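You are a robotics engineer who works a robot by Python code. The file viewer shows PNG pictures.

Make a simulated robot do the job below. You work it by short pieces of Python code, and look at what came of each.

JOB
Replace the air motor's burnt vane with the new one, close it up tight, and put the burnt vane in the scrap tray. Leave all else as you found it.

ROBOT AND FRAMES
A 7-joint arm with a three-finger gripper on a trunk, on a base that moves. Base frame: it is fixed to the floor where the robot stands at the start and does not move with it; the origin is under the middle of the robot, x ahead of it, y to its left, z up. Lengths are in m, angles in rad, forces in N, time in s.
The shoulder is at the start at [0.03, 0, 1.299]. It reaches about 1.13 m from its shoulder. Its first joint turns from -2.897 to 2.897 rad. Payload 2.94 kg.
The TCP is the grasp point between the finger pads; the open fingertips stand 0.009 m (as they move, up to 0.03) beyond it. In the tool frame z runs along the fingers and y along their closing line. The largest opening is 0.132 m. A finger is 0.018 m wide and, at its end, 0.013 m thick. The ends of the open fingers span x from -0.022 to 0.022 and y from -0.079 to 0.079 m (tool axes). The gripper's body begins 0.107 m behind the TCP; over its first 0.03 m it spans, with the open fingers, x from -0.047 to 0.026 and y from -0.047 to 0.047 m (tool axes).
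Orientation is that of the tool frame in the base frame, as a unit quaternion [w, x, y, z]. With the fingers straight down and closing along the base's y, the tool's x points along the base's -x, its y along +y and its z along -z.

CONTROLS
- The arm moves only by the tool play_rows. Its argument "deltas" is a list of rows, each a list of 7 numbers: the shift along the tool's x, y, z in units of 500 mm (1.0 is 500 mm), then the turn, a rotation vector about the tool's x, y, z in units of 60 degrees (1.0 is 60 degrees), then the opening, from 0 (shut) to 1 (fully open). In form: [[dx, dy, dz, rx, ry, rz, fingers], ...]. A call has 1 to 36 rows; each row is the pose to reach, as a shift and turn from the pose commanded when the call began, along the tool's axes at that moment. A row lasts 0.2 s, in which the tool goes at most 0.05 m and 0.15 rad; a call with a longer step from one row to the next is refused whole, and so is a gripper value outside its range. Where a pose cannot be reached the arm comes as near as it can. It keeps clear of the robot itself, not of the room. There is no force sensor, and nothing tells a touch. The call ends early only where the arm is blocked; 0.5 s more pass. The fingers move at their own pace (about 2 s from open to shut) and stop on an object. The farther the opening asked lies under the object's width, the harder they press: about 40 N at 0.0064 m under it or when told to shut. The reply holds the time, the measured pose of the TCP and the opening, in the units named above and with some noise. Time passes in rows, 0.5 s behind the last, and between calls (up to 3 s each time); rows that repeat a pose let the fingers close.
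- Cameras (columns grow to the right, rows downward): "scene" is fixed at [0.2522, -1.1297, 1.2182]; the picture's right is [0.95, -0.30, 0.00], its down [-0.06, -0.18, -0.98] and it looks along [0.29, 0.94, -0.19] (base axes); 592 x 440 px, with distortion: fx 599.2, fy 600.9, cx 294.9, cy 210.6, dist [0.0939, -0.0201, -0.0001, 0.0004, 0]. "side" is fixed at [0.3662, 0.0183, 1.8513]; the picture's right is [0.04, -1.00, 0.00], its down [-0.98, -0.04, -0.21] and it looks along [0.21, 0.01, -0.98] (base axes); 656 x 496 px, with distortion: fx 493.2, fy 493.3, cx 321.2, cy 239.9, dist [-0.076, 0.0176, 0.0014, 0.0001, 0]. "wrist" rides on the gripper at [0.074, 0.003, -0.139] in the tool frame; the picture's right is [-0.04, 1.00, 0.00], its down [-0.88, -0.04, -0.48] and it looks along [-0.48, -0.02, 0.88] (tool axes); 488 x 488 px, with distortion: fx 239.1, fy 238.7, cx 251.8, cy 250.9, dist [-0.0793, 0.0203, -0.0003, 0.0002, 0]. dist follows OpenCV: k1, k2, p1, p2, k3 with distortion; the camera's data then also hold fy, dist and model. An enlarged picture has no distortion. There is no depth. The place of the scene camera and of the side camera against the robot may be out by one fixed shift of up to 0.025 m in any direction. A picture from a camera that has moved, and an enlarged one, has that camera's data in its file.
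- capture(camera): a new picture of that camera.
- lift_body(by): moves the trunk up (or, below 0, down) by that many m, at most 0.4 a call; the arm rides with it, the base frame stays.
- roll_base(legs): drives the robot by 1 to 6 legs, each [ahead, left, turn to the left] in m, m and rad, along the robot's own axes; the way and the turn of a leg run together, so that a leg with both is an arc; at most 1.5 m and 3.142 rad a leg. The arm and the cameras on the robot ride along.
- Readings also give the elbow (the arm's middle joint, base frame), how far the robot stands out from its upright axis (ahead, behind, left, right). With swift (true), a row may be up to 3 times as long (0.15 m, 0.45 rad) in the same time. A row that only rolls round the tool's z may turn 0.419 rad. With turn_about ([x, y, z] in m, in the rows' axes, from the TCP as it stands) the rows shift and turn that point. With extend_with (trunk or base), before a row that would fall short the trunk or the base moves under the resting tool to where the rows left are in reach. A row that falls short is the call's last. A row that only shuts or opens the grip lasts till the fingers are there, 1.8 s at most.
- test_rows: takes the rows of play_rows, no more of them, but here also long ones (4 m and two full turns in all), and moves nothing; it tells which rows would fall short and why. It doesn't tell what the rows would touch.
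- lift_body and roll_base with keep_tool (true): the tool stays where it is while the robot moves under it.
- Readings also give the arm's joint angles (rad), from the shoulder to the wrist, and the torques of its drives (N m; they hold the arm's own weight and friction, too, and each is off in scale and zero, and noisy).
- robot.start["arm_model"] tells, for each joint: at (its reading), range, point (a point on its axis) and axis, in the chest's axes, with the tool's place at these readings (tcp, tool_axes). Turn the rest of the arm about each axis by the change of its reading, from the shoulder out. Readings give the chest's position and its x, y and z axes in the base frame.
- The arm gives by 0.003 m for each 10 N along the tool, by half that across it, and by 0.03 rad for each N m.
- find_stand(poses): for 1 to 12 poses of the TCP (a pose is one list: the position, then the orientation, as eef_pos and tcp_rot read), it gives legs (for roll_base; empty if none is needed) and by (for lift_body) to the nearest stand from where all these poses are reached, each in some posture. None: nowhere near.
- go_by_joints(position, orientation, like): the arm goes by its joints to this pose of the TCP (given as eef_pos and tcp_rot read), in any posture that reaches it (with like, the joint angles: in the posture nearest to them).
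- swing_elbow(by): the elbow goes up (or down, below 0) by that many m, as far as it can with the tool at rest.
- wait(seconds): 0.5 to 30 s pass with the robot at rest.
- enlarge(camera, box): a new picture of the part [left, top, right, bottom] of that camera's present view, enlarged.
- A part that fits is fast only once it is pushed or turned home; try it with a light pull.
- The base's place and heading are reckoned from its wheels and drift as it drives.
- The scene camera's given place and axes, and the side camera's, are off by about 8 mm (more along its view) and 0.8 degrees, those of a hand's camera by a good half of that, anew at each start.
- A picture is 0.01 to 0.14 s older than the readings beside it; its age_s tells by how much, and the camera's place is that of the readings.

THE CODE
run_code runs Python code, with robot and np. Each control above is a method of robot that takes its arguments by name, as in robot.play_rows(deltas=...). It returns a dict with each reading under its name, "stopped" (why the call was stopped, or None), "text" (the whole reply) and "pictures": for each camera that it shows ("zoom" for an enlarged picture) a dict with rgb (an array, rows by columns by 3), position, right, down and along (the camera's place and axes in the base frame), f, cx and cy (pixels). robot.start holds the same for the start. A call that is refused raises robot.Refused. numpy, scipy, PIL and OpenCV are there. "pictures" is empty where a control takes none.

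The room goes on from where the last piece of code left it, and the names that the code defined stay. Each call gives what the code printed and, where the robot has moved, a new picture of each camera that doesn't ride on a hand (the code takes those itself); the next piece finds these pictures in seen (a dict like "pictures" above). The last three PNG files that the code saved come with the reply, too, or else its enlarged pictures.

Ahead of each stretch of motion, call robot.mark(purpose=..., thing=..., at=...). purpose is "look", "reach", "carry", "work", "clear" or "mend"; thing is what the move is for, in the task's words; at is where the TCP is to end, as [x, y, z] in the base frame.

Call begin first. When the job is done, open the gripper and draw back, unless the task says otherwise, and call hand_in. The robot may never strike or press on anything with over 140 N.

Request:
begin()

```text
The code runs in /workdir/runs/start0.
time_s: 0.0
eef_pos: [0.3732, -0.3776, 1.0713]
tcp_rot: [-0.001, 0.0, 1.0, 0.0]
gripper_width: 0.1322
joint angles: [0.834, 0.234, 0.501, 1.789, 0.002, 0.616, -0.836]
joint torques: [0.19, -25.22, -20.14, -9.56, 0.09, 0.0, 0.06]
elbow: [0.1833, -0.1741, 1.6506]
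trunk travel left (down, up): [-0.362, 0.178]
robot x, y, heading: [0.0013, 0.0031, -0.001]
stands out: [0.44, 0.27, 0.27, 0.465]
chest position: [0.0049, -0.0026, 1.2982]
chest axes: [[1.0, 0.0, -0.0031], [0.0, 1.0, 0.002], [0.0031, -0.002, 1.0]]
at 0 s; pictures: scene, side
```

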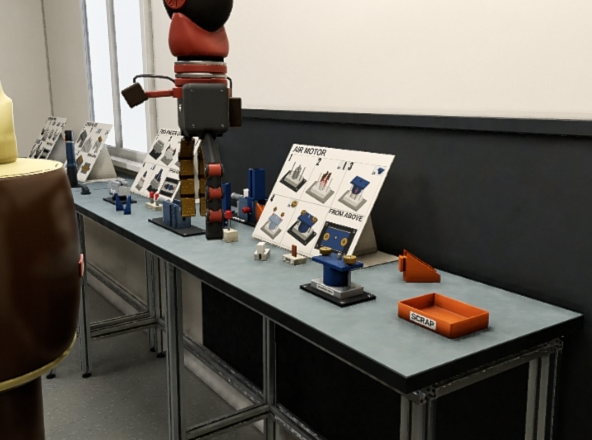

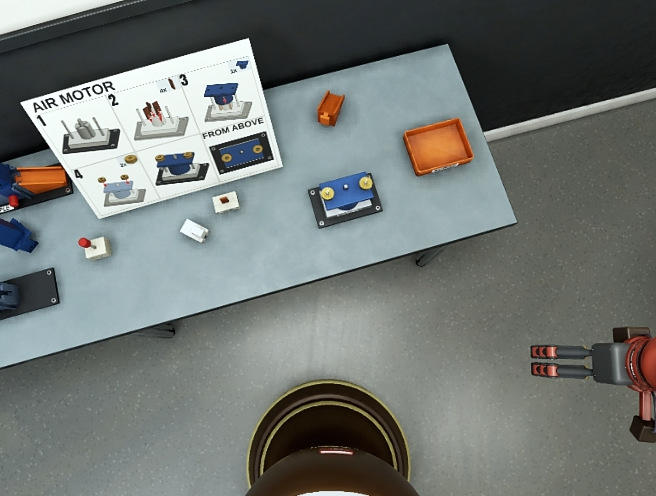

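```python
from PIL import Image
import json
print({k:(v if k not in('pictures','text') else '') for k,v in robot.start.items()})
def save(p,name):
    Image.fromarray(np.asarray(p['rgb']).astype(np.uint8)).save(name)
def zoom(cam,box,name=None):
    r=robot.enlarge(camera=cam,box=box)
    p=r['pictures']['zoom']
    if name: save(p,name)
    return p
z1=zoom('side',[15,30,290,225],'board.png')
z2=zoom('side',[295,150,395,240],'motor.png')
z3=zoom('side',[165,175,265,255],'hold.png')
print({k:v for k,v in z1.items() if k!='rgb'}, z1['rgb'].shape)
```

```text
{'stopped': None, 'text': '', 'time_s': 0.0, 'eef_pos': [0.3732, -0.3776, 1.0713], 'tcp_rot': [-0.001, 0.0, 1.0, 0.0], 'gripper_width': 0.1322, 'joint angles': [0.834, 0.234, 0.501, 1.789, 0.002, 0.616, -0.836], 'joint torques': [0.19, -25.22, -20.14, -9.56, 0.09, 0.0, 0.06], 'elbow': [0.1833, -0.1741, 1.6506], 'trunk travel left (down, up)': [-0.362, 0.178], 'robot x, y, heading': [0.0013, 0.0031, -0.001], 'stands out': [0.44, 0.27, 0.27, 0.465], 'chest position': [0.0049, -0.0026, 1.2982], 'chest axes': [[1.0, 0.0, -0.0031], [0.0, 1.0, 0.002], [0.0031, -0.002, 1.0]], 'pictures': '', 'arm_model': {'at': [0.83427, 0.23353, 0.50021, 1.78896, 0.0014, 0.61662, -0.83531], 'range': [[-2.86234, 2.86234], [-1.46608, 2.05949], [-0.45379, 1.65806], [0.03491, 2.56563], [-2.86234, 2.86234], [-2.00713, 2.00713], [-3.00197, 3.00197]], 'point': [[0.0265, 0.0022, -0.1768], [0.0259, 0.0025, 0.0012], [0.06, -0.0353, 0.2189], [0.1809, -0.1689, 0.3577], [0.2554, -0.2509, 0.2746], [0.3655, -0.372, 0.0466], [0.3658, -0.3722, -0.0234]], 'axis': [[0.0031, -0.002, -1.0], [0.7408, 0.6717, 0.001], [0.7408, 0.6717, 0.001], [0.7408, 0.6717, 0.001], [0.3922, -0.4313, -0.8125], [0.7415, 0.6709, 0.0018], [0.0052, -0.003, -1.0]], 'slides': [False,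 False, False, False, False, False, False], 'tcp': [0.3668, -0.3728, -0.2214], 'tool_axes': [[-1.0, 0.0, -0.0052], [0.0, 1.0, -0.003], [0.0052, -0.003, -1.0]]}}
{'position': array([0.3662, 0.0183, 1.8513]), 'right': array([ 0.0372, -0.9993,  0.    ]), 'down': array([-0.9759, -0.0363, -0.215 ]), 'along': array([ 0.2148,  0.008 , -0.9766]), 'f': 1122.2, 'cx': 726.9, 'cy': 517.3, 'age_s': 0.087} (502, 656, 3)
at 0 s; pictures: board.png, motor.png, hold.png
```

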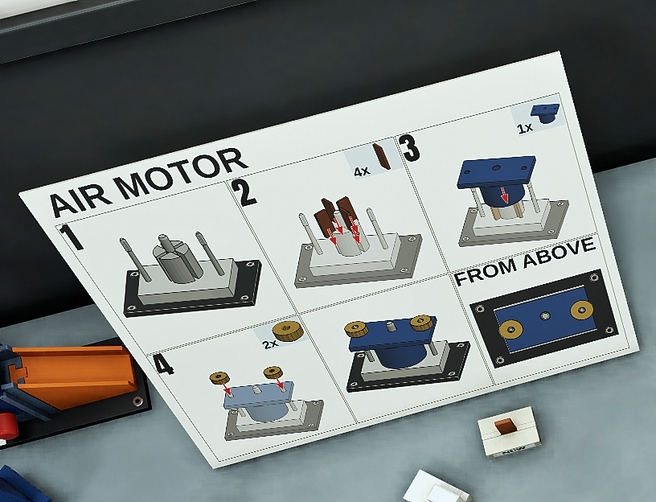

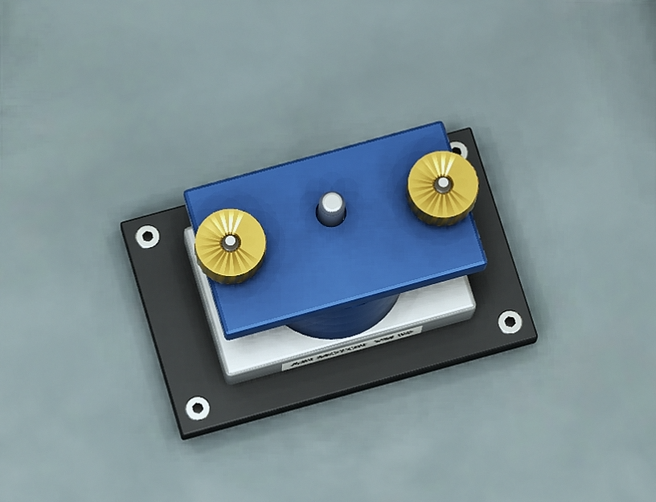

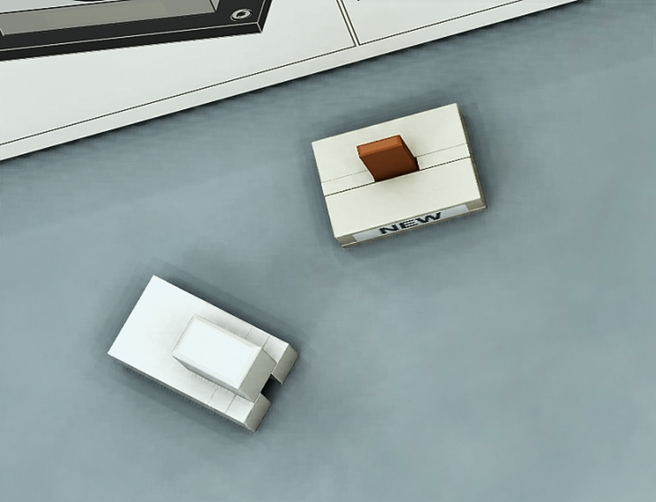

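```python
s1=zoom('scene',[290,235,390,310],'smotor.png')
s2=zoom('scene',[245,135,400,270],'sboard.png')
s3=zoom('scene',[240,225,320,285],'shold.png')
```

```text
at 0 s; pictures: smotor.png, sboard.png, shold.png
```

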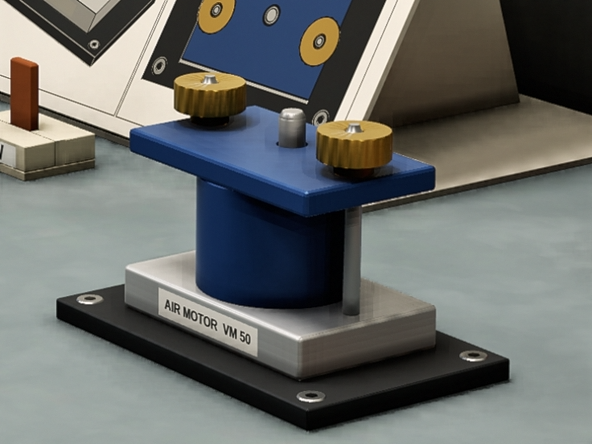

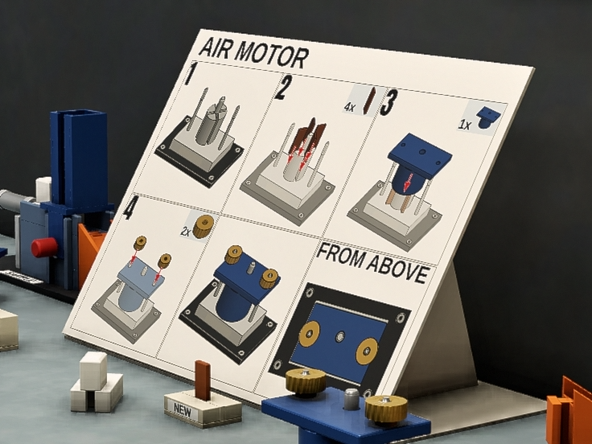

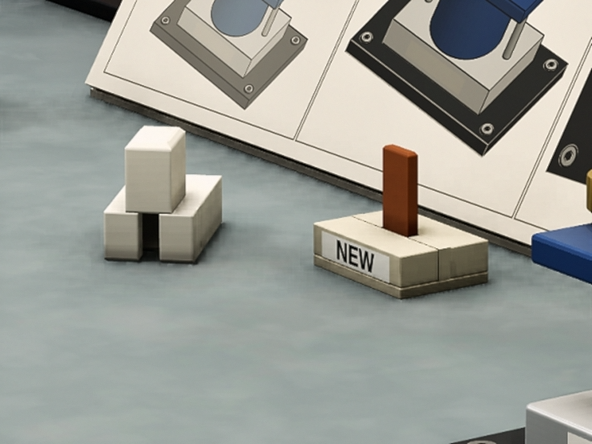

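```python
b1=zoom('side',[50,95,130,165],'b1.png')
b2=zoom('side',[120,75,200,150],'b2.png')
b3=zoom('side',[185,55,265,135],'b3.png')
```

```text
at 0 s; pictures: b1.png, b2.png, b3.png
```

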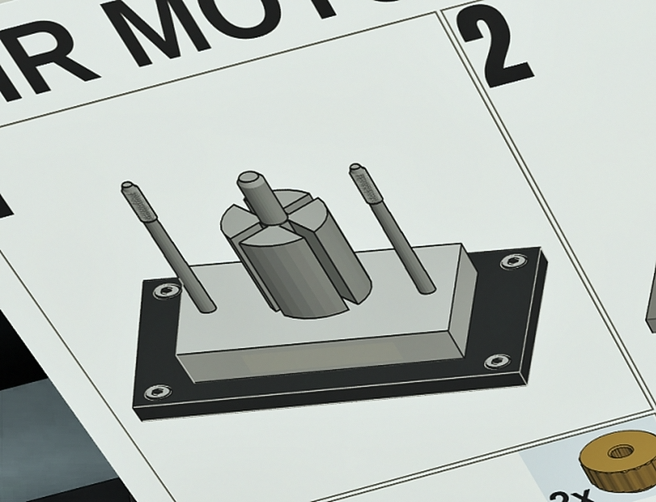

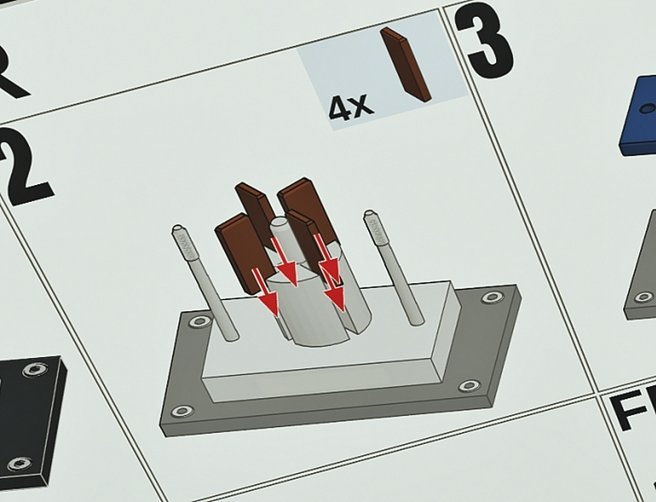

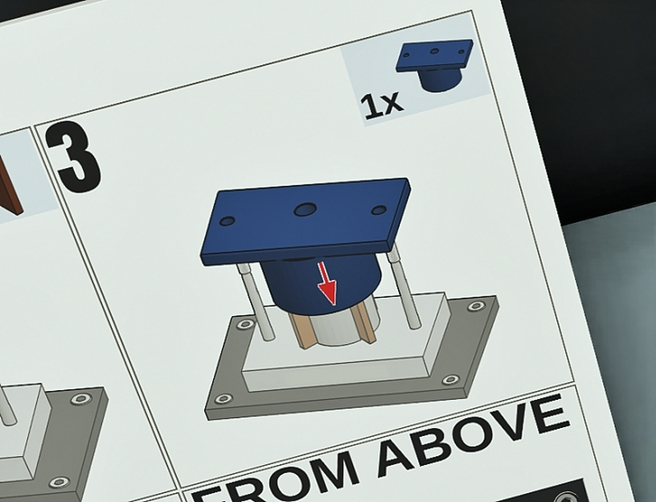

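```python
b4=zoom('side',[85,145,165,215],'b4.png')
b5=zoom('side',[145,120,285,195],'b5.png')
r=robot.capture(camera='wrist'); w0=r['pictures']['wrist']; save(w0,'w0.png')
print({k:v for k,v in w0.items() if k!='rgb'})
print({k:v for k,v in robot.start['pictures']['side'].items() if k!='rgb'})
print({k:v for k,v in robot.start['pictures']['scene'].items() if k!='rgb'})
```

```text
{'position': array([ 0.3004, -0.3729,  1.2103]), 'right': array([4.340e-02, 9.991e-01, 2.000e-04]), 'down': array([ 0.8796, -0.0383,  0.4742]), 'along': array([ 0.4738, -0.0204, -0.8803]), 'f': 239.1, 'cx': 251.8, 'cy': 250.9, 'fy': 238.7, 'dist': array([-0.0793,  0.0203, -0.0003,  0.0002,  0.    ]), 'model': 'radial', 'age_s': 0.028}
{'position': array([0.3662, 0.0183, 1.8513]), 'right': array([ 0.0372, -0.9993,  0.    ]), 'down': array([-0.9759, -0.0363, -0.215 ]), 'along': array([ 0.2148,  0.008 , -0.9766]), 'f': 493.2, 'cx': 321.2, 'cy': 239.9, 'fy': 493.3, 'dist': array([-0.076 ,  0.0176,  0.0014,  0.0001,  0.    ]), 'model': 'radial', 'age_s': 0.087}
{'position': array([ 0.2522, -1.1297,  1.2182]), 'right': array([ 0.9546, -0.2979,  0.    ]), 'down': array([-0.0561, -0.18  , -0.9821]), 'along': array([ 0.2925,  0.9375, -0.1885]), 'f': 599.2, 'cx': 294.9, 'cy': 210.6, 'fy': 600.9, 'dist': array([ 0.0939, -0.0201, -0.0001,  0.0004,  0.    ]), 'model': 'radial', 'age_s': 0.041}
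at 0 s; pictures: b4.png, b5.png, w0.png
```

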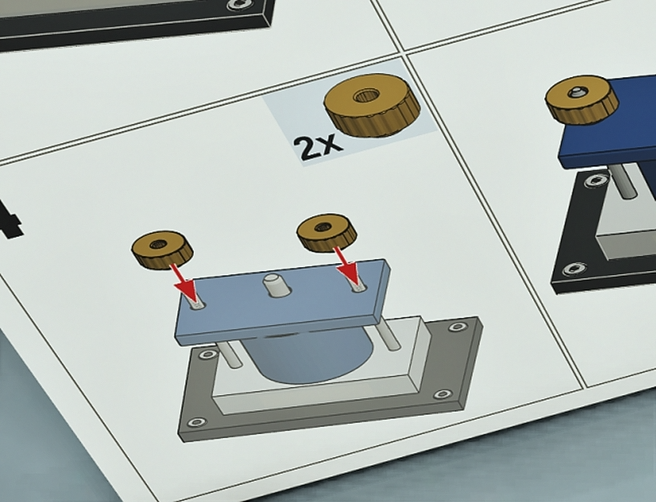

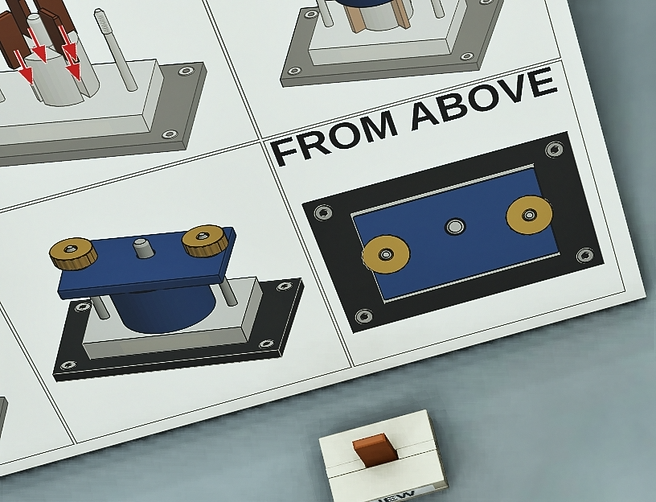

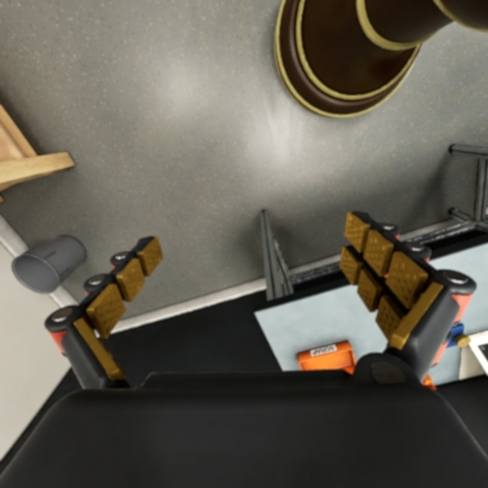

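```python
import cv2
from scipy.spatial.transform import Rotation as Rot
from scipy.optimize import least_squares
np.set_printoptions(precision=4,suppress=True,linewidth=150)
def camR(p): return np.array([p['right'],p['down'],p['along']],float)
def ray(p,uv):
    fy=p.get('fy',p['f'])
    if 'dist' in p and p['dist'] is not None:
        K=np.array([[p['f'],0,p['cx']],[0,fy,p['cy']],[0,0,1.]])
        n=cv2.undistortPointsIter(np.array([[uv]],float),K,np.array(p['dist'],float),None,None,(3,100,1e-9))[0,0]
    else: n=np.array([(uv[0]-p['cx'])/p['f'],(uv[1]-p['cy'])/fy])
    d=camR(p).T@np.array([n[0],n[1],1.]); return np.array(p['position'],float),d/np.linalg.norm(d)
def proj(p,X):
    X=np.atleast_2d(X); c=(X-np.array(p['position']))@camR(p).T
    x=c[:,0]/c[:,2]; y=c[:,1]/c[:,2]
    if 'dist' in p and p['dist'] is not None:
        k1,k2,p1,p2,k3=p['dist']; r2=x*x+y*y; k=1+k1*r2+k2*r2**2+k3*r2**3
        x,y=x*k+2*p1*x*y+p2*(r2+2*x*x), y*k+p1*(r2+2*y*y)+2*p2*x*y
    o=np.c_[p['f']*x+p['cx'],p.get('fy',p['f'])*y+p['cy']]
    return o[0] if len(o)==1 else o
def tri(*obs):
    A=np.zeros((3,3));b=np.zeros(3);R=[]
    for p,uv in obs:
        o,d=ray(p,uv);M=np.eye(3)-np.outer(d,d);A+=M;b+=M@o;R.append((o,M))
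    X=np.linalg.solve(A,b)
    return X,[round(float(np.linalg.norm(M@(X-o))),4) for o,M in R]
def onz(p,uv,z):
    o,d=ray(p,uv);return o+d*(z-o[2])/d[2]
for n,a,b in [('studL',(231,241),(209,78)),('studR',(443,183),(353,126)),('shaft',(331,202),(292,114)),('scrNL',(197,408),(89,299)),('scrNR',(510,322),(311,397)),('scrFR',(458,151),(473,356)),
  ('lidNL',(226,334),(130,130)),('lidNR',(486,264),(308,195)),('lidFR',(442,122),(436,168))]:
    print(n,*tri((z2,a),(s1,b)))
print('vane',*tri((z3,(380,145)),(s3,(400,149))))
print('holder',*tri((z3,(483,199)),(s3,(401,258))))
z4=zoom('side',[390,105,490,190],'z4.png')
s4=zoom('scene',[390,280,500,350],'s4.png')
s5=zoom('scene',[165,130,255,250],'s5.png')
```

```text
studL [0.6739 0.0161 0.9037] [0.0024, 0.0024]
studR [ 0.698  -0.0601  0.9042] [0.0017, 0.0017]
shaft [ 0.6916 -0.0199  0.8984] [0.0021, 0.0021]
scrNL [0.6324 0.0268 0.8229] [0.003, 0.003]
scrNR [ 0.6704 -0.0939  0.8232] [0.0019, 0.0019]
scrFR [ 0.739  -0.0722  0.8234] [0.0011, 0.0011]
lidNL [0.6441 0.0166 0.887 ] [0.0029, 0.0029]
lidNR [ 0.674  -0.0781  0.887 ] [0.0025, 0.0025]
lidFR [ 0.728  -0.0608  0.8871] [0.002, 0.002]
vane [0.6721 0.2363 0.8569] [0.004, 0.004]
holder [0.6627 0.2052 0.8286] [0.0041, 0.0041]
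at 0 s; pictures: z4.png, s4.png, s5.png
```

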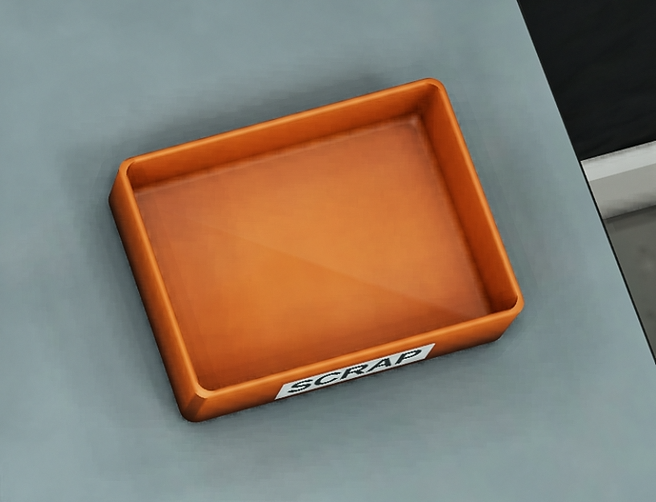

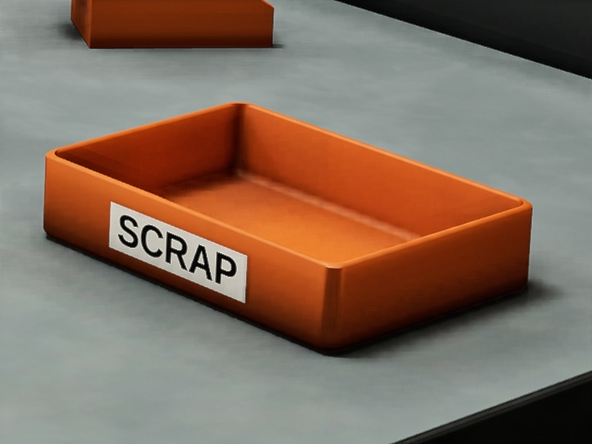

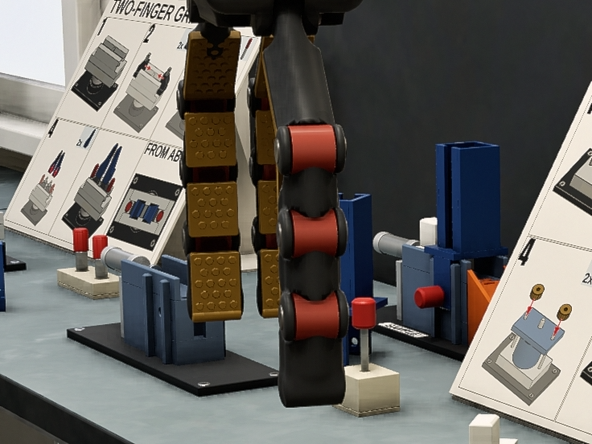

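```python
side0=robot.start['pictures']['side']; scene0=robot.start['pictures']['scene']
for n,a,b in [('trayNL',(199,394),(50,153)),('trayNR',(522,305),(334,265)),('trayFR',(436,79),(530,203)),('trayFL',(122,162),(238,103))]:
    print(n,*tri((z4,a),(s4,b)))
print('tray bottom',*tri((z4,(499,337)),(s4,(332,353))))
print('boardTR',*tri((z1,(560,51)),(s2,(533,67))))
print('boardTL',*tri((z1,(20,192)),(s2,(201,29))))
print('boardBL',*tri((z1,(214,468)),(s2,(63,335))))
print('boardBR',onz(z1,(638,351),0.82))
print('table corner',*tri((side0,(517,222)),(scene0,(406,378))))
print('table edge',onz(side0,(0,366),0.817),onz(side0,(300,282),0.817))
print('wedge',onz(side0,(330,110),0.83))
print('white',onz(side0,(195,231),0.83))
for i in range(3):
    r=robot.capture(camera='wrist'); print({k:v for k,v in r.items() if k not in('pictures',)}, r['pictures']['wrist']['position'])
print(robot.test_rows(deltas=[[0,0,0,0,0,0.39*i,0.5] for i in range(1,10)])['text'])
print([m for m in dir(robot) if not m.startswith('_')])
```

```text
trayNL [ 0.7481 -0.179   0.8449] [0.0012, 0.0012]
trayNR [ 0.7853 -0.2993  0.8464] [0.0009, 0.0009]
trayFR [ 0.8763 -0.2692  0.8459] [0.0012, 0.0012]
trayFL [ 0.8387 -0.1495  0.8447] [0.0007, 0.0007]
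tray bottom [ 0.7849 -0.2997  0.8175] [0.0001, 0.0001]
boardTR [0.9046 0.1679 1.0764] [0.0013, 0.0013]
boardTL [0.7732 0.5675 1.076 ] [0.0045, 0.0045]
boardBL [0.6295 0.5163 0.8171] [0.0058, 0.0058]
boardBR [0.7553 0.1193 0.82  ]
table corner [ 0.6492 -0.4003  0.8163] [0.0011, 0.0011]
table edge [0.2982 0.6914 0.817 ] [0.5012 0.0681 0.817 ]
wedge [0.8927 0.018  0.83  ]
white [0.6004 0.2973 0.83  ]
{'stopped': None, 'text': 'taken', 'taken': ''} [ 0.3004 -0.3729  1.2103]
{'stopped': None, 'text': 'taken', 'taken': ''} [ 0.3004 -0.3729  1.2103]
{'stopped': None, 'text': 'taken', 'taken': ''} [ 0.3004 -0.3729  1.2103]
every row is in reach
['Refused', 'start']
at 0 s; pictures: scene, side
```

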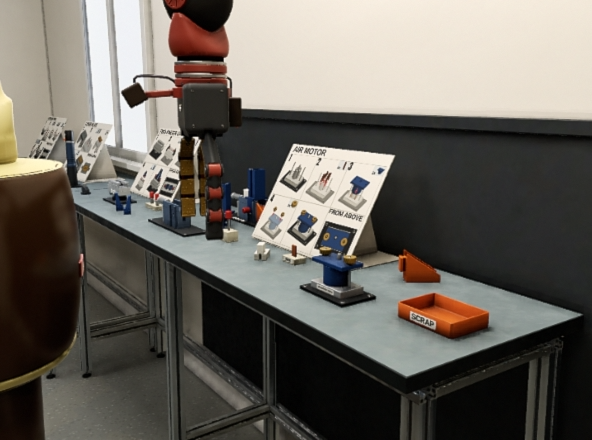

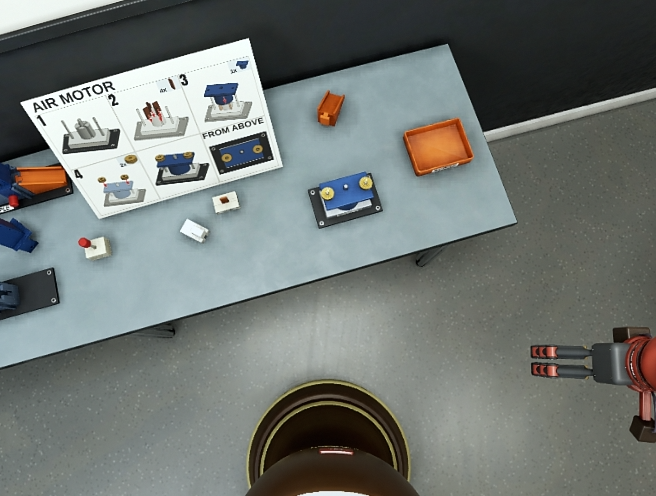

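```python
RD=np.diag([-1.,1,-1])
def Rpsi(psi): return Rot.from_euler('z',psi).as_matrix()@RD
def q2R(q): return Rot.from_quat([q[1],q[2],q[3],q[0]]).as_matrix()
WMAX=0.132
C={'p':np.array([0.3732,-0.3776,1.0713]),'psi':0.0,'w':WMAX}
LOG=[]
def mkrows(poses):
    R0=Rpsi(C['psi']); rows=[]
    for p,psi,w in poses:
        d=R0.T@(np.array(p)-C['p'])/0.5
        rows.append([float(d[0]),float(d[1]),float(d[2]),0.,0.,float(-(psi-C['psi'])/(np.pi/3)),float(np.clip(w/WMAX,0,1))])
    return rows
def report(r):
    R=q2R(r['tcp_rot']); e=Rot.from_matrix(R@Rpsi(C['psi']).T).as_rotvec()
    print('t',r['time_s'],'stop',r['stopped'],'cmd',C['p'],round(C['psi'],3),'| meas',np.array(r['eef_pos']),'err mm',np.round((np.array(r['eef_pos'])-C['p'])*1000,1),'rot',e,'w',r['gripper_width'])
    print('   q',r['joint angles'],'tau',r['joint torques'],'chest',r['chest position'])
def play(poses,**kw):
    global last
    r=robot.play_rows(deltas=mkrows(poses),**kw)
    p,psi,w=poses[-1]; C.update(p=np.array(p,float),psi=float(psi),w=float(w))
    last=r; LOG.append((dict(C),{k:v for k,v in r.items() if k!='pictures'}))
    report(r)
    if r['stopped']: print(r['text'])
    return r
def ease(n,a=0.25):
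    t=np.linspace(0,1,2001); v=np.minimum(1,np.minimum(t,1-t)/a+0.08); s=np.cumsum(v); s=(s-s[0])/(s[-1]-s[0])
    return np.interp(np.arange(1,n+1)/n,t,s)
def seg(a,b,vmax=0.045,wmax=0.145,nmin=2,acc=0.25):
    # a,b = (p,psi,w)
    n=nmin
    L=np.linalg.norm(np.array(b[0])-a[0]); A=abs(b[1]-a[1])
    while True:
        s=ease(n,acc); m=np.max(np.diff(np.r_[0,s]))
        if m*L<=vmax and m*A<=wmax: break
        n+=1
    return [(np.array(a[0])+(np.array(b[0])-a[0])*k,a[1]+(b[1]-a[1])*k,a[2]+(b[2]-a[2])*k) for k in s]
def cur(): return (C['p'].copy(),C['psi'],C['w'])
def goto(p=None,psi=None,w=None,**kw):
    a=cur(); b=(a[0] if p is None else np.array(p,float),a[1] if psi is None else psi,a[2] if w is None else w)
    return play(seg(a,b,**kw))
def wrist(name=None):
    p=robot.capture(camera='wrist')['pictures']['wrist']
    p['cmd']=dict(C); p['meas']=(np.array(last['eef_pos']),q2R(last['tcp_rot']))
    if name: save(p,name)
    return p
def wzoom(box,name=None):
    p=zoom('wrist',[int(round(b)) for b in box],name)
    p['cmd']=dict(C); p['meas']=(np.array(last['eef_pos']),q2R(last['tcp_rot']))
    return p
# keep close-ups of the untouched state
keep={}
keep['vane_side']=zoom('side',[200,180,255,222]); keep['vane_scene']=zoom('scene',[270,235,320,273])
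keep['nuts_scene']=zoom('scene',[310,238,370,283]); keep['nuts_side']=zoom('side',[312,162,384,216])
robot.mark(purpose='reach',thing="air motor's right nut",at=[0.698,-0.060,0.92])
r=goto([0.66,-0.097,1.015],-1.5,0.05)
print(r['text'])
wA=wrist('wA.png')
```

```text
t 4.6 stop None cmd [ 0.66  -0.097  1.015] -1.5 | meas [ 0.6589 -0.0947  1.02  ] err mm [-1.1  2.3  5. ] rot [-0.0016  0.0042  0.0014] w 0.0502
   q [0.152, 0.555, 0.438, 1.435, -0.002, 0.71, 1.349] tau [0.81, -32.71, -21.94, -9.38, 0.0, -0.09, -0.05] chest [0.0085, 0.0003, 1.2971]
time_s: 4.6
eef_pos: [0.6589, -0.0947, 1.02]
tcp_rot: [-0.001, 0.681, 0.732, -0.002]
gripper_width: 0.0502
joint angles: [0.152, 0.555, 0.438, 1.435, -0.002, 0.71, 1.349]
joint torques: [0.81, -32.71, -21.94, -9.38, 0.0, -0.09, -0.05]
elbow: [0.3528, -0.0506, 1.5758]
joints allow a turn about the tool's z of: [1.571, -4.363]
trunk travel left (down, up): [-0.362, 0.178]
robot x, y, heading: [0.0013, 0.0031, -0.001]
stands out: [0.717, 0.27, 0.27, 0.27]
chest position: [0.0085, 0.0003, 1.2971]
chest axes: [[1.0, 0.0, -0.0056], [0.0, 1.0, -0.0002], [0.0056, 0.0002, 1.0]]
at 5 s; pictures: scene, side, wA.png
```

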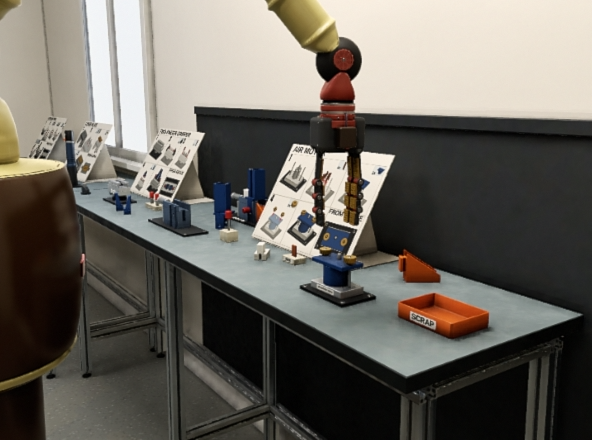

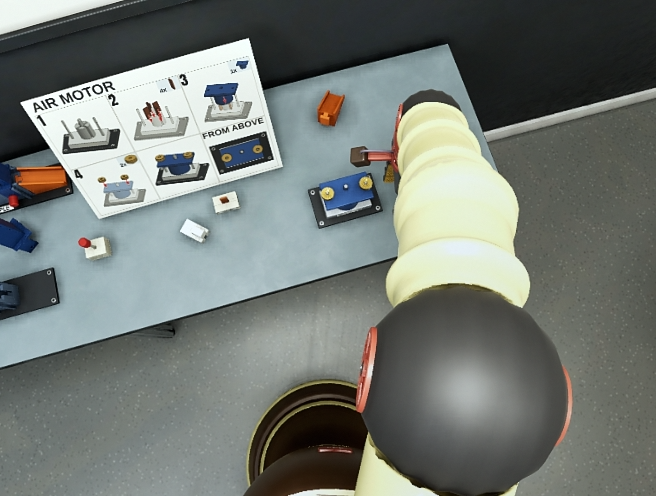

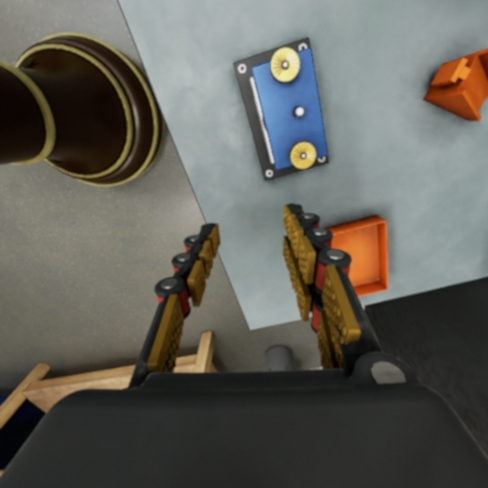

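```python
def handeye(p):
    t,R=p['meas']; return R.T@(np.array(p['position'])-t), camR(p)@R
print(handeye(wA))
for i in range(3):
    p=wrist(); print(p['position'],p['along'],p['age_s'])
wAz=wzoom([215,25,375,185],'wAz.png')
sA=zoom('scene',[290,200,400,305],'sA.png')
dA=zoom('side',[300,135,410,235],'dA.png')
print({k:v for k,v in wAz.items() if k!='rgb'})
r=robot.wait(seconds=0.5); report(r)
```

```text
(array([ 0.0728,  0.0026, -0.1364]), array([[-0.0434,  0.9991, -0.0006],
       [-0.8785, -0.0385, -0.4763],
       [-0.4759, -0.0201,  0.8792]]))
[ 0.6568 -0.0217  1.1563] [ 0.0106 -0.4775 -0.8785] 0.016
[ 0.6568 -0.0217  1.1563] [ 0.0106 -0.4775 -0.8785] 0.016
[ 0.6568 -0.0217  1.1563] [ 0.0106 -0.4775 -0.8785] 0.016
{'position': array([ 0.6568, -0.0217,  1.1563]), 'right': array([ 0.9996,  0.0287, -0.0036]), 'down': array([ 0.0269, -0.8782,  0.4776]), 'along': array([ 0.0106, -0.4775, -0.8785]), 'f': 661.3, 'cx': 115.2, 'cy': 671.8, 'age_s': 0.016, 'cmd': {'p': array([ 0.66 , -0.097,  1.015]), 'psi': -1.5, 'w': 0.05}, 'meas': (array([ 0.6589, -0.0947,  1.02  ]), array([[-0.0721,  0.9974, -0.0042],
       [ 0.9974,  0.0721, -0.0016],
       [-0.0013, -0.0043, -1.    ]]))}
t 5.2 stop None cmd [ 0.66  -0.097  1.015] -1.5 | meas [ 0.6589 -0.0948  1.0199] err mm [-1.1  2.2  4.9] rot [-0.0016  0.0042  0.0014] w 0.0502
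   q [0.152, 0.557, 0.438, 1.435, -0.002, 0.71, 1.349] tau [0.53, -33.1, -23.94, -9.82, -0.03, -0.17, 0.03] chest [0.0086, 0.0003, 1.2971]
at 5 s; pictures: scene, side, wAz.png, sA.png, dA.png
```

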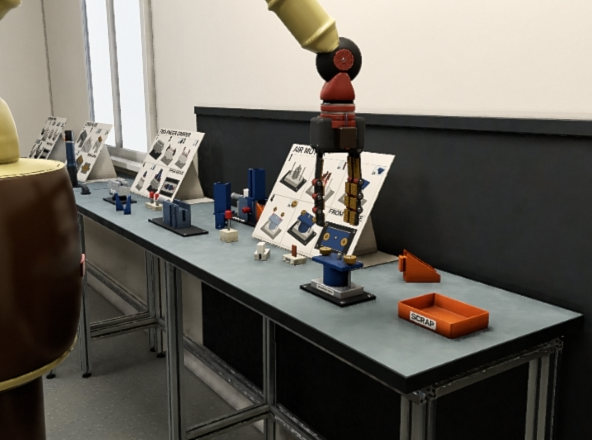

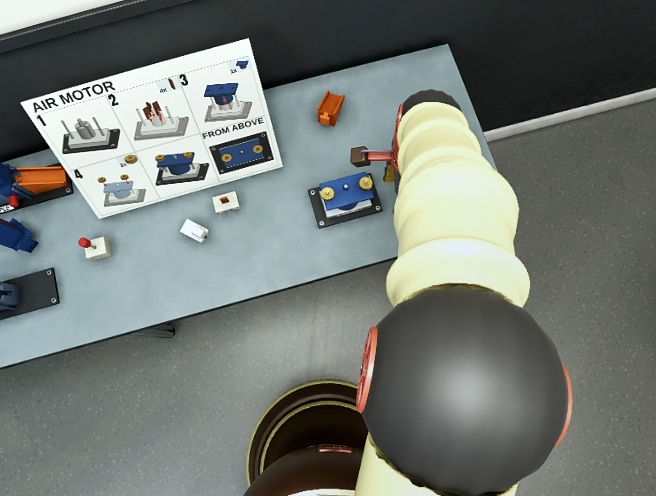

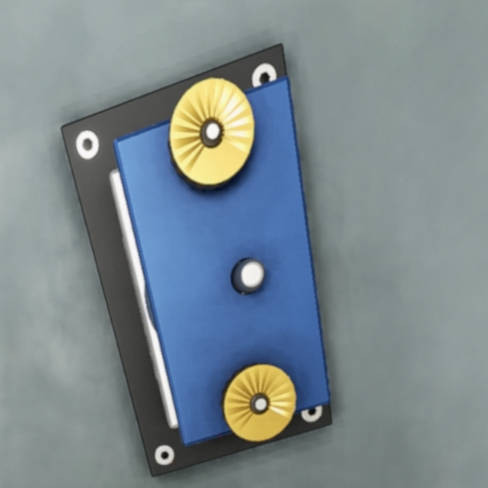

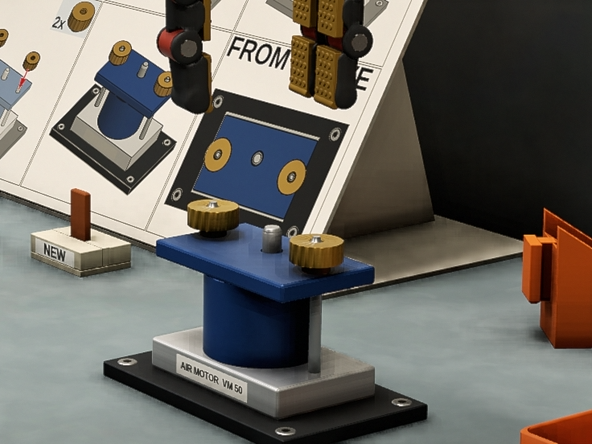

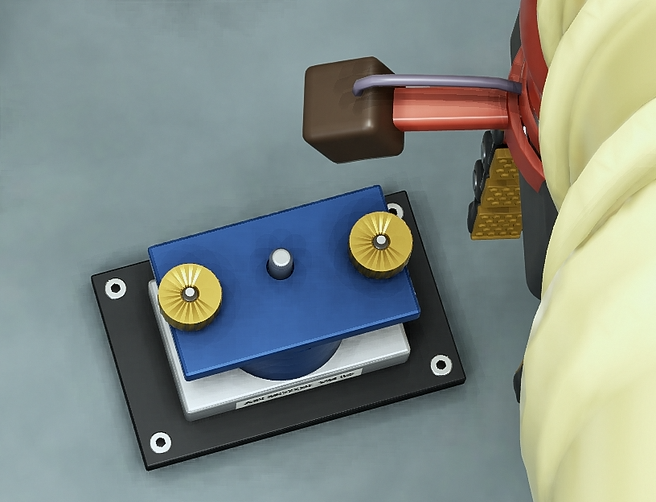

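```python
P0={'studL':np.array([0.6739,0.0161,0.9037]),'studR':np.array([0.698,-0.0601,0.9042]),'shaft':np.array([0.6916,-0.0199,0.8984]),'scrNL':np.array([0.6324,0.0268,0.8229]),'scrNR':np.array([0.6704,-0.0939,0.8232]),'scrFR':np.array([0.739,-0.0722,0.8234]),
'lidNL':np.array([0.6441,0.0166,0.887]),'lidNR':np.array([0.674,-0.0781,0.887]),'lidFR':np.array([0.728,-0.0608,0.8871])}
oA={'studL':(212,131),'studR':(260,404),'shaft':(252,273),'scrNL':(87,144),'scrNR':(164,455),'scrFR':(311,411),'lidNL':(115,141),'lidNR':(185,444),'lidFR':(329,402)}
def f(x): return np.concatenate([proj(wAz,P0[k]+x)-oA[k] for k in oA])
s=least_squares(f,np.zeros(3)); print('shift',s.x,s.fun.round(1))
# fingertips in the scene camera
t,R=wA['meas']
for y in(-0.025,0.025):
    for z in (0,0.02,0.03): print(y,z,proj(sA,t+R@np.array([0,y,z])))
```

```text
shift [ 0.0104  0.0112 -0.0033] [ 1.1  1.4 -0.9 -1.   0.8 -0.1  0.9 -1.  -1.   0.2 -1.3  1.5  0.6 -1.5 -0.7  0.7 -0.5  0. ]
-0.025 0 [212.8903  15.6472]
-0.025 0.02 [212.3025  60.3483]
-0.025 0.03 [212.01    82.5879]
0.025 0 [315.1281   8.8593]
0.025 0.02 [314.2161  52.8761]
0.025 0.03 [313.7623  74.777 ]
at 5 s; pictures: none, as the robot has not moved
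```

```python
wAf=wzoom([150,180,370,370])
robot.mark(purpose='reach',thing="air motor's right nut",at=[0.707,-0.051,0.93])
r=goto([0.707,-0.053,0.972],-2.96,0.04)
wB=wrist('wB.png')
print(handeye(wB))
sB=zoom('scene',[295,215,395,305],'sB.png')
```

```text
t 9.1 stop None cmd [ 0.707 -0.053  0.972] -2.96 | meas [ 0.707  -0.0518  0.9733] err mm [0.  1.2 1.3] rot [-0.0022  0.0018 -0.0014] w 0.0402
   q [0.077, 0.709, 0.419, 1.286, -0.002, 0.724, 2.887] tau [0.06, -36.43, -23.4, -10.33, -0.07, -0.03, -0.06] chest [0.0078, 0.0009, 1.2973]
(array([ 0.0735,  0.0024, -0.1376]), array([[-0.0445,  0.999 ,  0.0018],
       [-0.8783, -0.0382, -0.4765],
       [-0.476 , -0.0229,  0.8791]]))
at 9 s; pictures: scene, side, wB.png, sB.png
```

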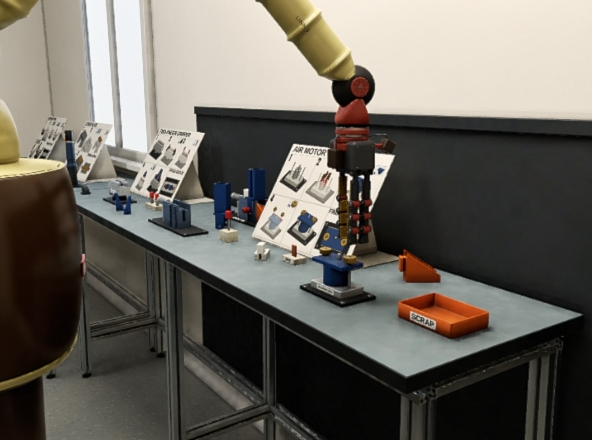

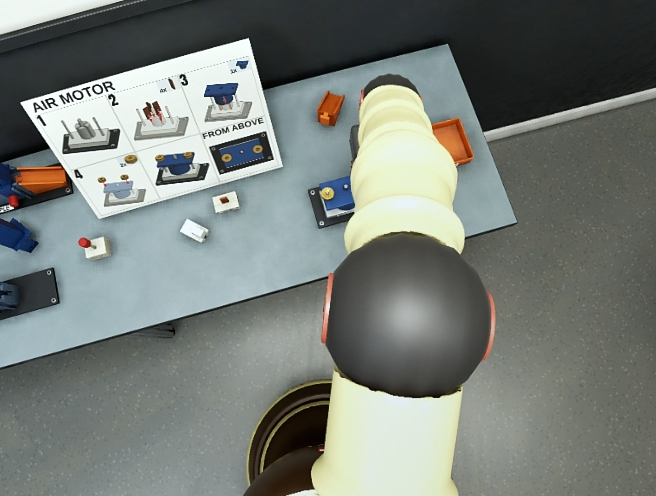

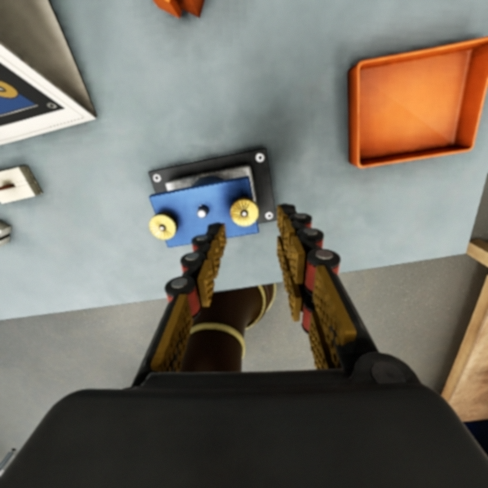

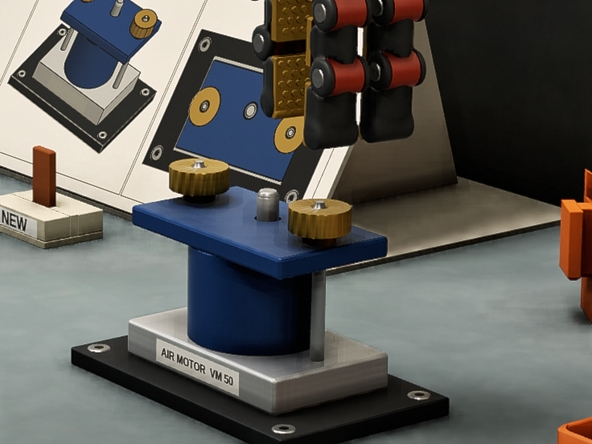

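```python
wBz=wzoom([140,130,290,280],'wBz.png')
wBf=wzoom([190,180,320,310],'wBf.png')
save(wAf,'wAf.png')
print({k:v for k,v in wBz.items() if k in('f','cx','cy','position','along')})
```

```text
{'position': array([ 0.78  , -0.0407,  1.1107]), 'along': array([-0.474 , -0.0647, -0.8781]), 'f': 752.0, 'cx': 364.9, 'cy': 394.5}
at 9 s; pictures: wBz.png, wBf.png, wAf.png
```

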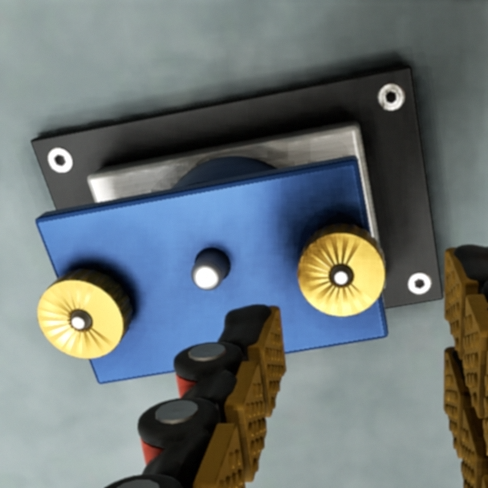

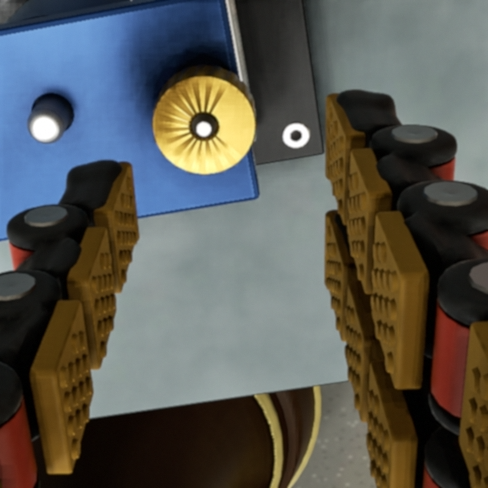

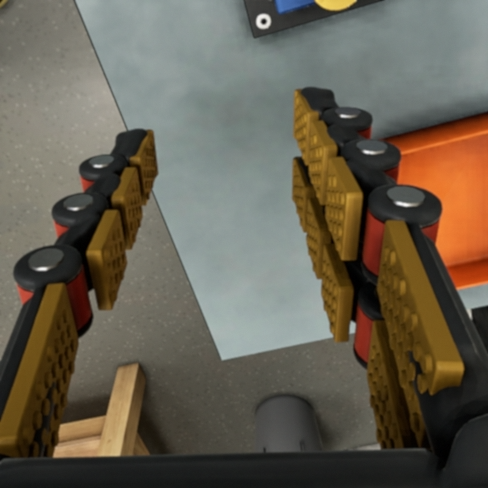

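```python
from scipy import ndimage as ndi
def blob(p,uv,rad,thr=None,ch='min'):
    im=np.asarray(p['rgb']).astype(float); g=im.min(2) if ch=='min' else im.mean(2)
    S=4; u,v=uv; R=int(rad*1.6+3)
    sub=cv2.getRectSubPix(g.astype(np.float32),(2*R+1,2*R+1),(float(u),float(v)))
    sub=cv2.resize(sub,None,fx=S,fy=S,interpolation=cv2.INTER_CUBIC)
    yy,xx=np.mgrid[:sub.shape[0],:sub.shape[1]]; x=(xx+.5)/S-.5-R; y=(yy+.5)/S-.5-R
    ins=np.hypot(x,y)<rad
    hi=np.percentile(sub[ins],90); lo=np.percentile(sub[np.hypot(x,y)<rad*1.5],10)
    t=lo+(hi-lo)*(0.5 if thr is None else thr)
    m=ndi.binary_fill_holes(sub>t); lab,n=ndi.label(m)
    k=np.bincount(lab[np.hypot(x,y)<rad*0.8],minlength=n+1); k[0]=0
    m=lab==k.argmax()
    return np.array([u+x[m].mean(),v+y[m].mean()])
def crops(items,name,half=20,S=6,cols=4):
    # items: (pic, centre, marks)
    T=[]
    for it in items:
        p,c=it[0],it[1]; marks=it[2] if len(it)>2 else []
        c=np.round(c).astype(int); im=np.pad(np.asarray(p['rgb']).astype(np.uint8),((half+200,)*2,(half+200,)*2,(0,0)))
        sub=im[c[1]+200:c[1]+200+2*half+1,c[0]+200:c[0]+200+2*half+1]
        sub=np.ascontiguousarray(cv2.resize(sub,None,fx=S,fy=S,interpolation=cv2.INTER_CUBIC))
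        for m in marks:
            q=((np.array(m)-c+half+.5)*S-.5); cv2.drawMarker(sub,(int(round(q[0])),int(round(q[1]))),(255,0,255),cv2.MARKER_CROSS,9,1)
        cv2.putText(sub,f'{c[0]},{c[1]}',(2,12),cv2.FONT_HERSHEY_SIMPLEX,0.45,(255,0,0),1)
        T.append(sub)
    while len(T)%cols: T.append(np.zeros_like(T[0]))
    Image.fromarray(np.vstack([np.hstack(T[i:i+cols]) for i in range(0,len(T),cols)])).save(name)
OBS=[]
def addb(p,tag,d):
    out=[]
    for k,(uv,rad,thr) in d.items():
        q=blob(p,uv,rad,thr) if rad else np.array(uv,float)
        OBS.append((tag,p,k,q)); out.append((p,uv,[q]))
    return out
it=[]
it+=addb(z2,'side',{'studL':((231,241),5,.75),'studR':((443,183),5,.75),'shaft':((331,202),10,.75),'scrNL':((197,408),12,.5),'scrNR':((510,322),12,.5),'scrFL':((147,236),12,.5)})
it+=addb(s1,'scene',{'studL':((209,76),0,0),'studR':((354,125),0,0),'shaft':((292,112),0,0),'scrNL':((89,299),13,.4),'scrNR':((311,397),13,.4),'scrFR':((473,356),13,.4)})
it+=addb(wAz,'w',{'studL':((212,131),7,.75),'studR':((260,404),6,.75),'shaft':((252,273),11,.75),'scrNL':((87,144),13,.5),'scrNR':((164,455),10,.5)})
it+=addb(wBz,'w',{'studL':((78,323),6,.75),'studR':((341,278),6,.75),'shaft':((205,277),11,.75),'scrFL':((60,160),12,.5),'scrFR':((391,97),13,.5),'scrNR':((419,283),11,.5)})
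crops(it,'c.png',half=18,S=5,cols=6)
```

```text
at 9 s; pictures: c.png
```

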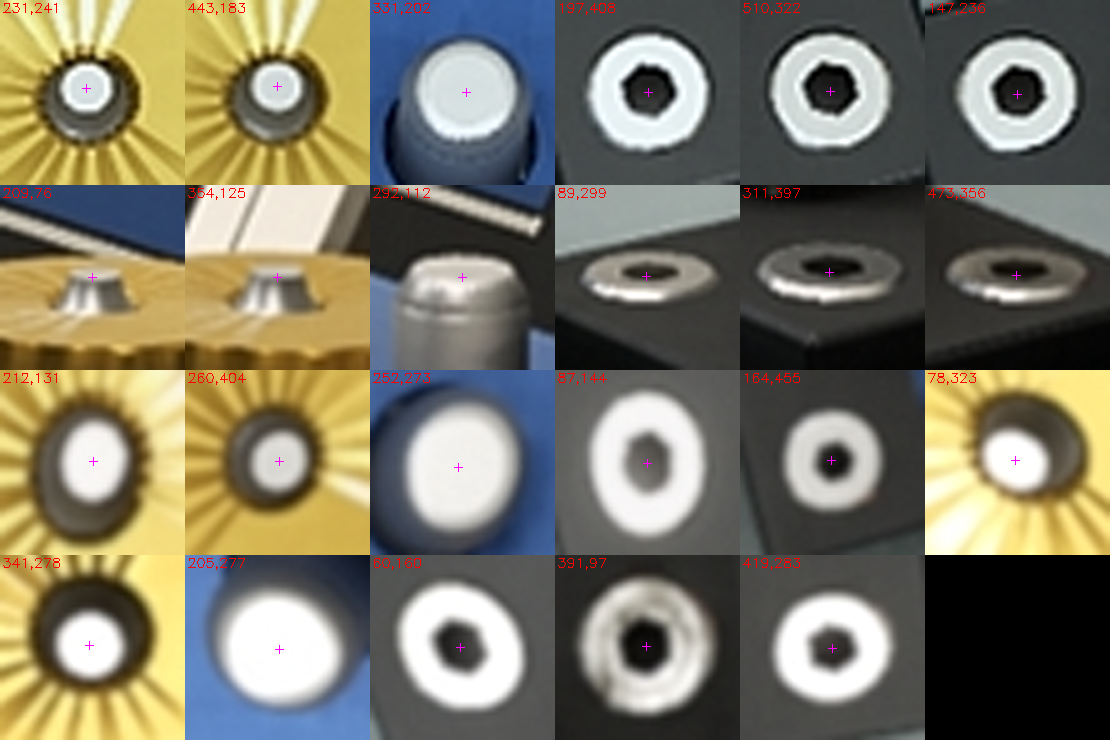

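```python
sBf=zoom('scene',[320,175,400,250],'sBf.png')
crops([(wBf,(45,215)),(wBf,(414,134)),(wBf,(452,193)),(wBf,(125,168)),(wBf,(332,100)),(wBf,(330,218)),(wAf,(101,160)),(wAf,(78,202)),(wAf,(46,259)),(wAf,(349,112)),(wAf,(371,146)),(wAf,(405,196))],'c.png',half=30,S=4,cols=4)
crops([(sA,(188,47)),(sA,(358,38)),(sA,(205,105)),(sA,(315,100))],'c2.png',half=30,S=4,cols=4)
```

```text
at 9 s; pictures: sBf.png, c.png, c2.png
```

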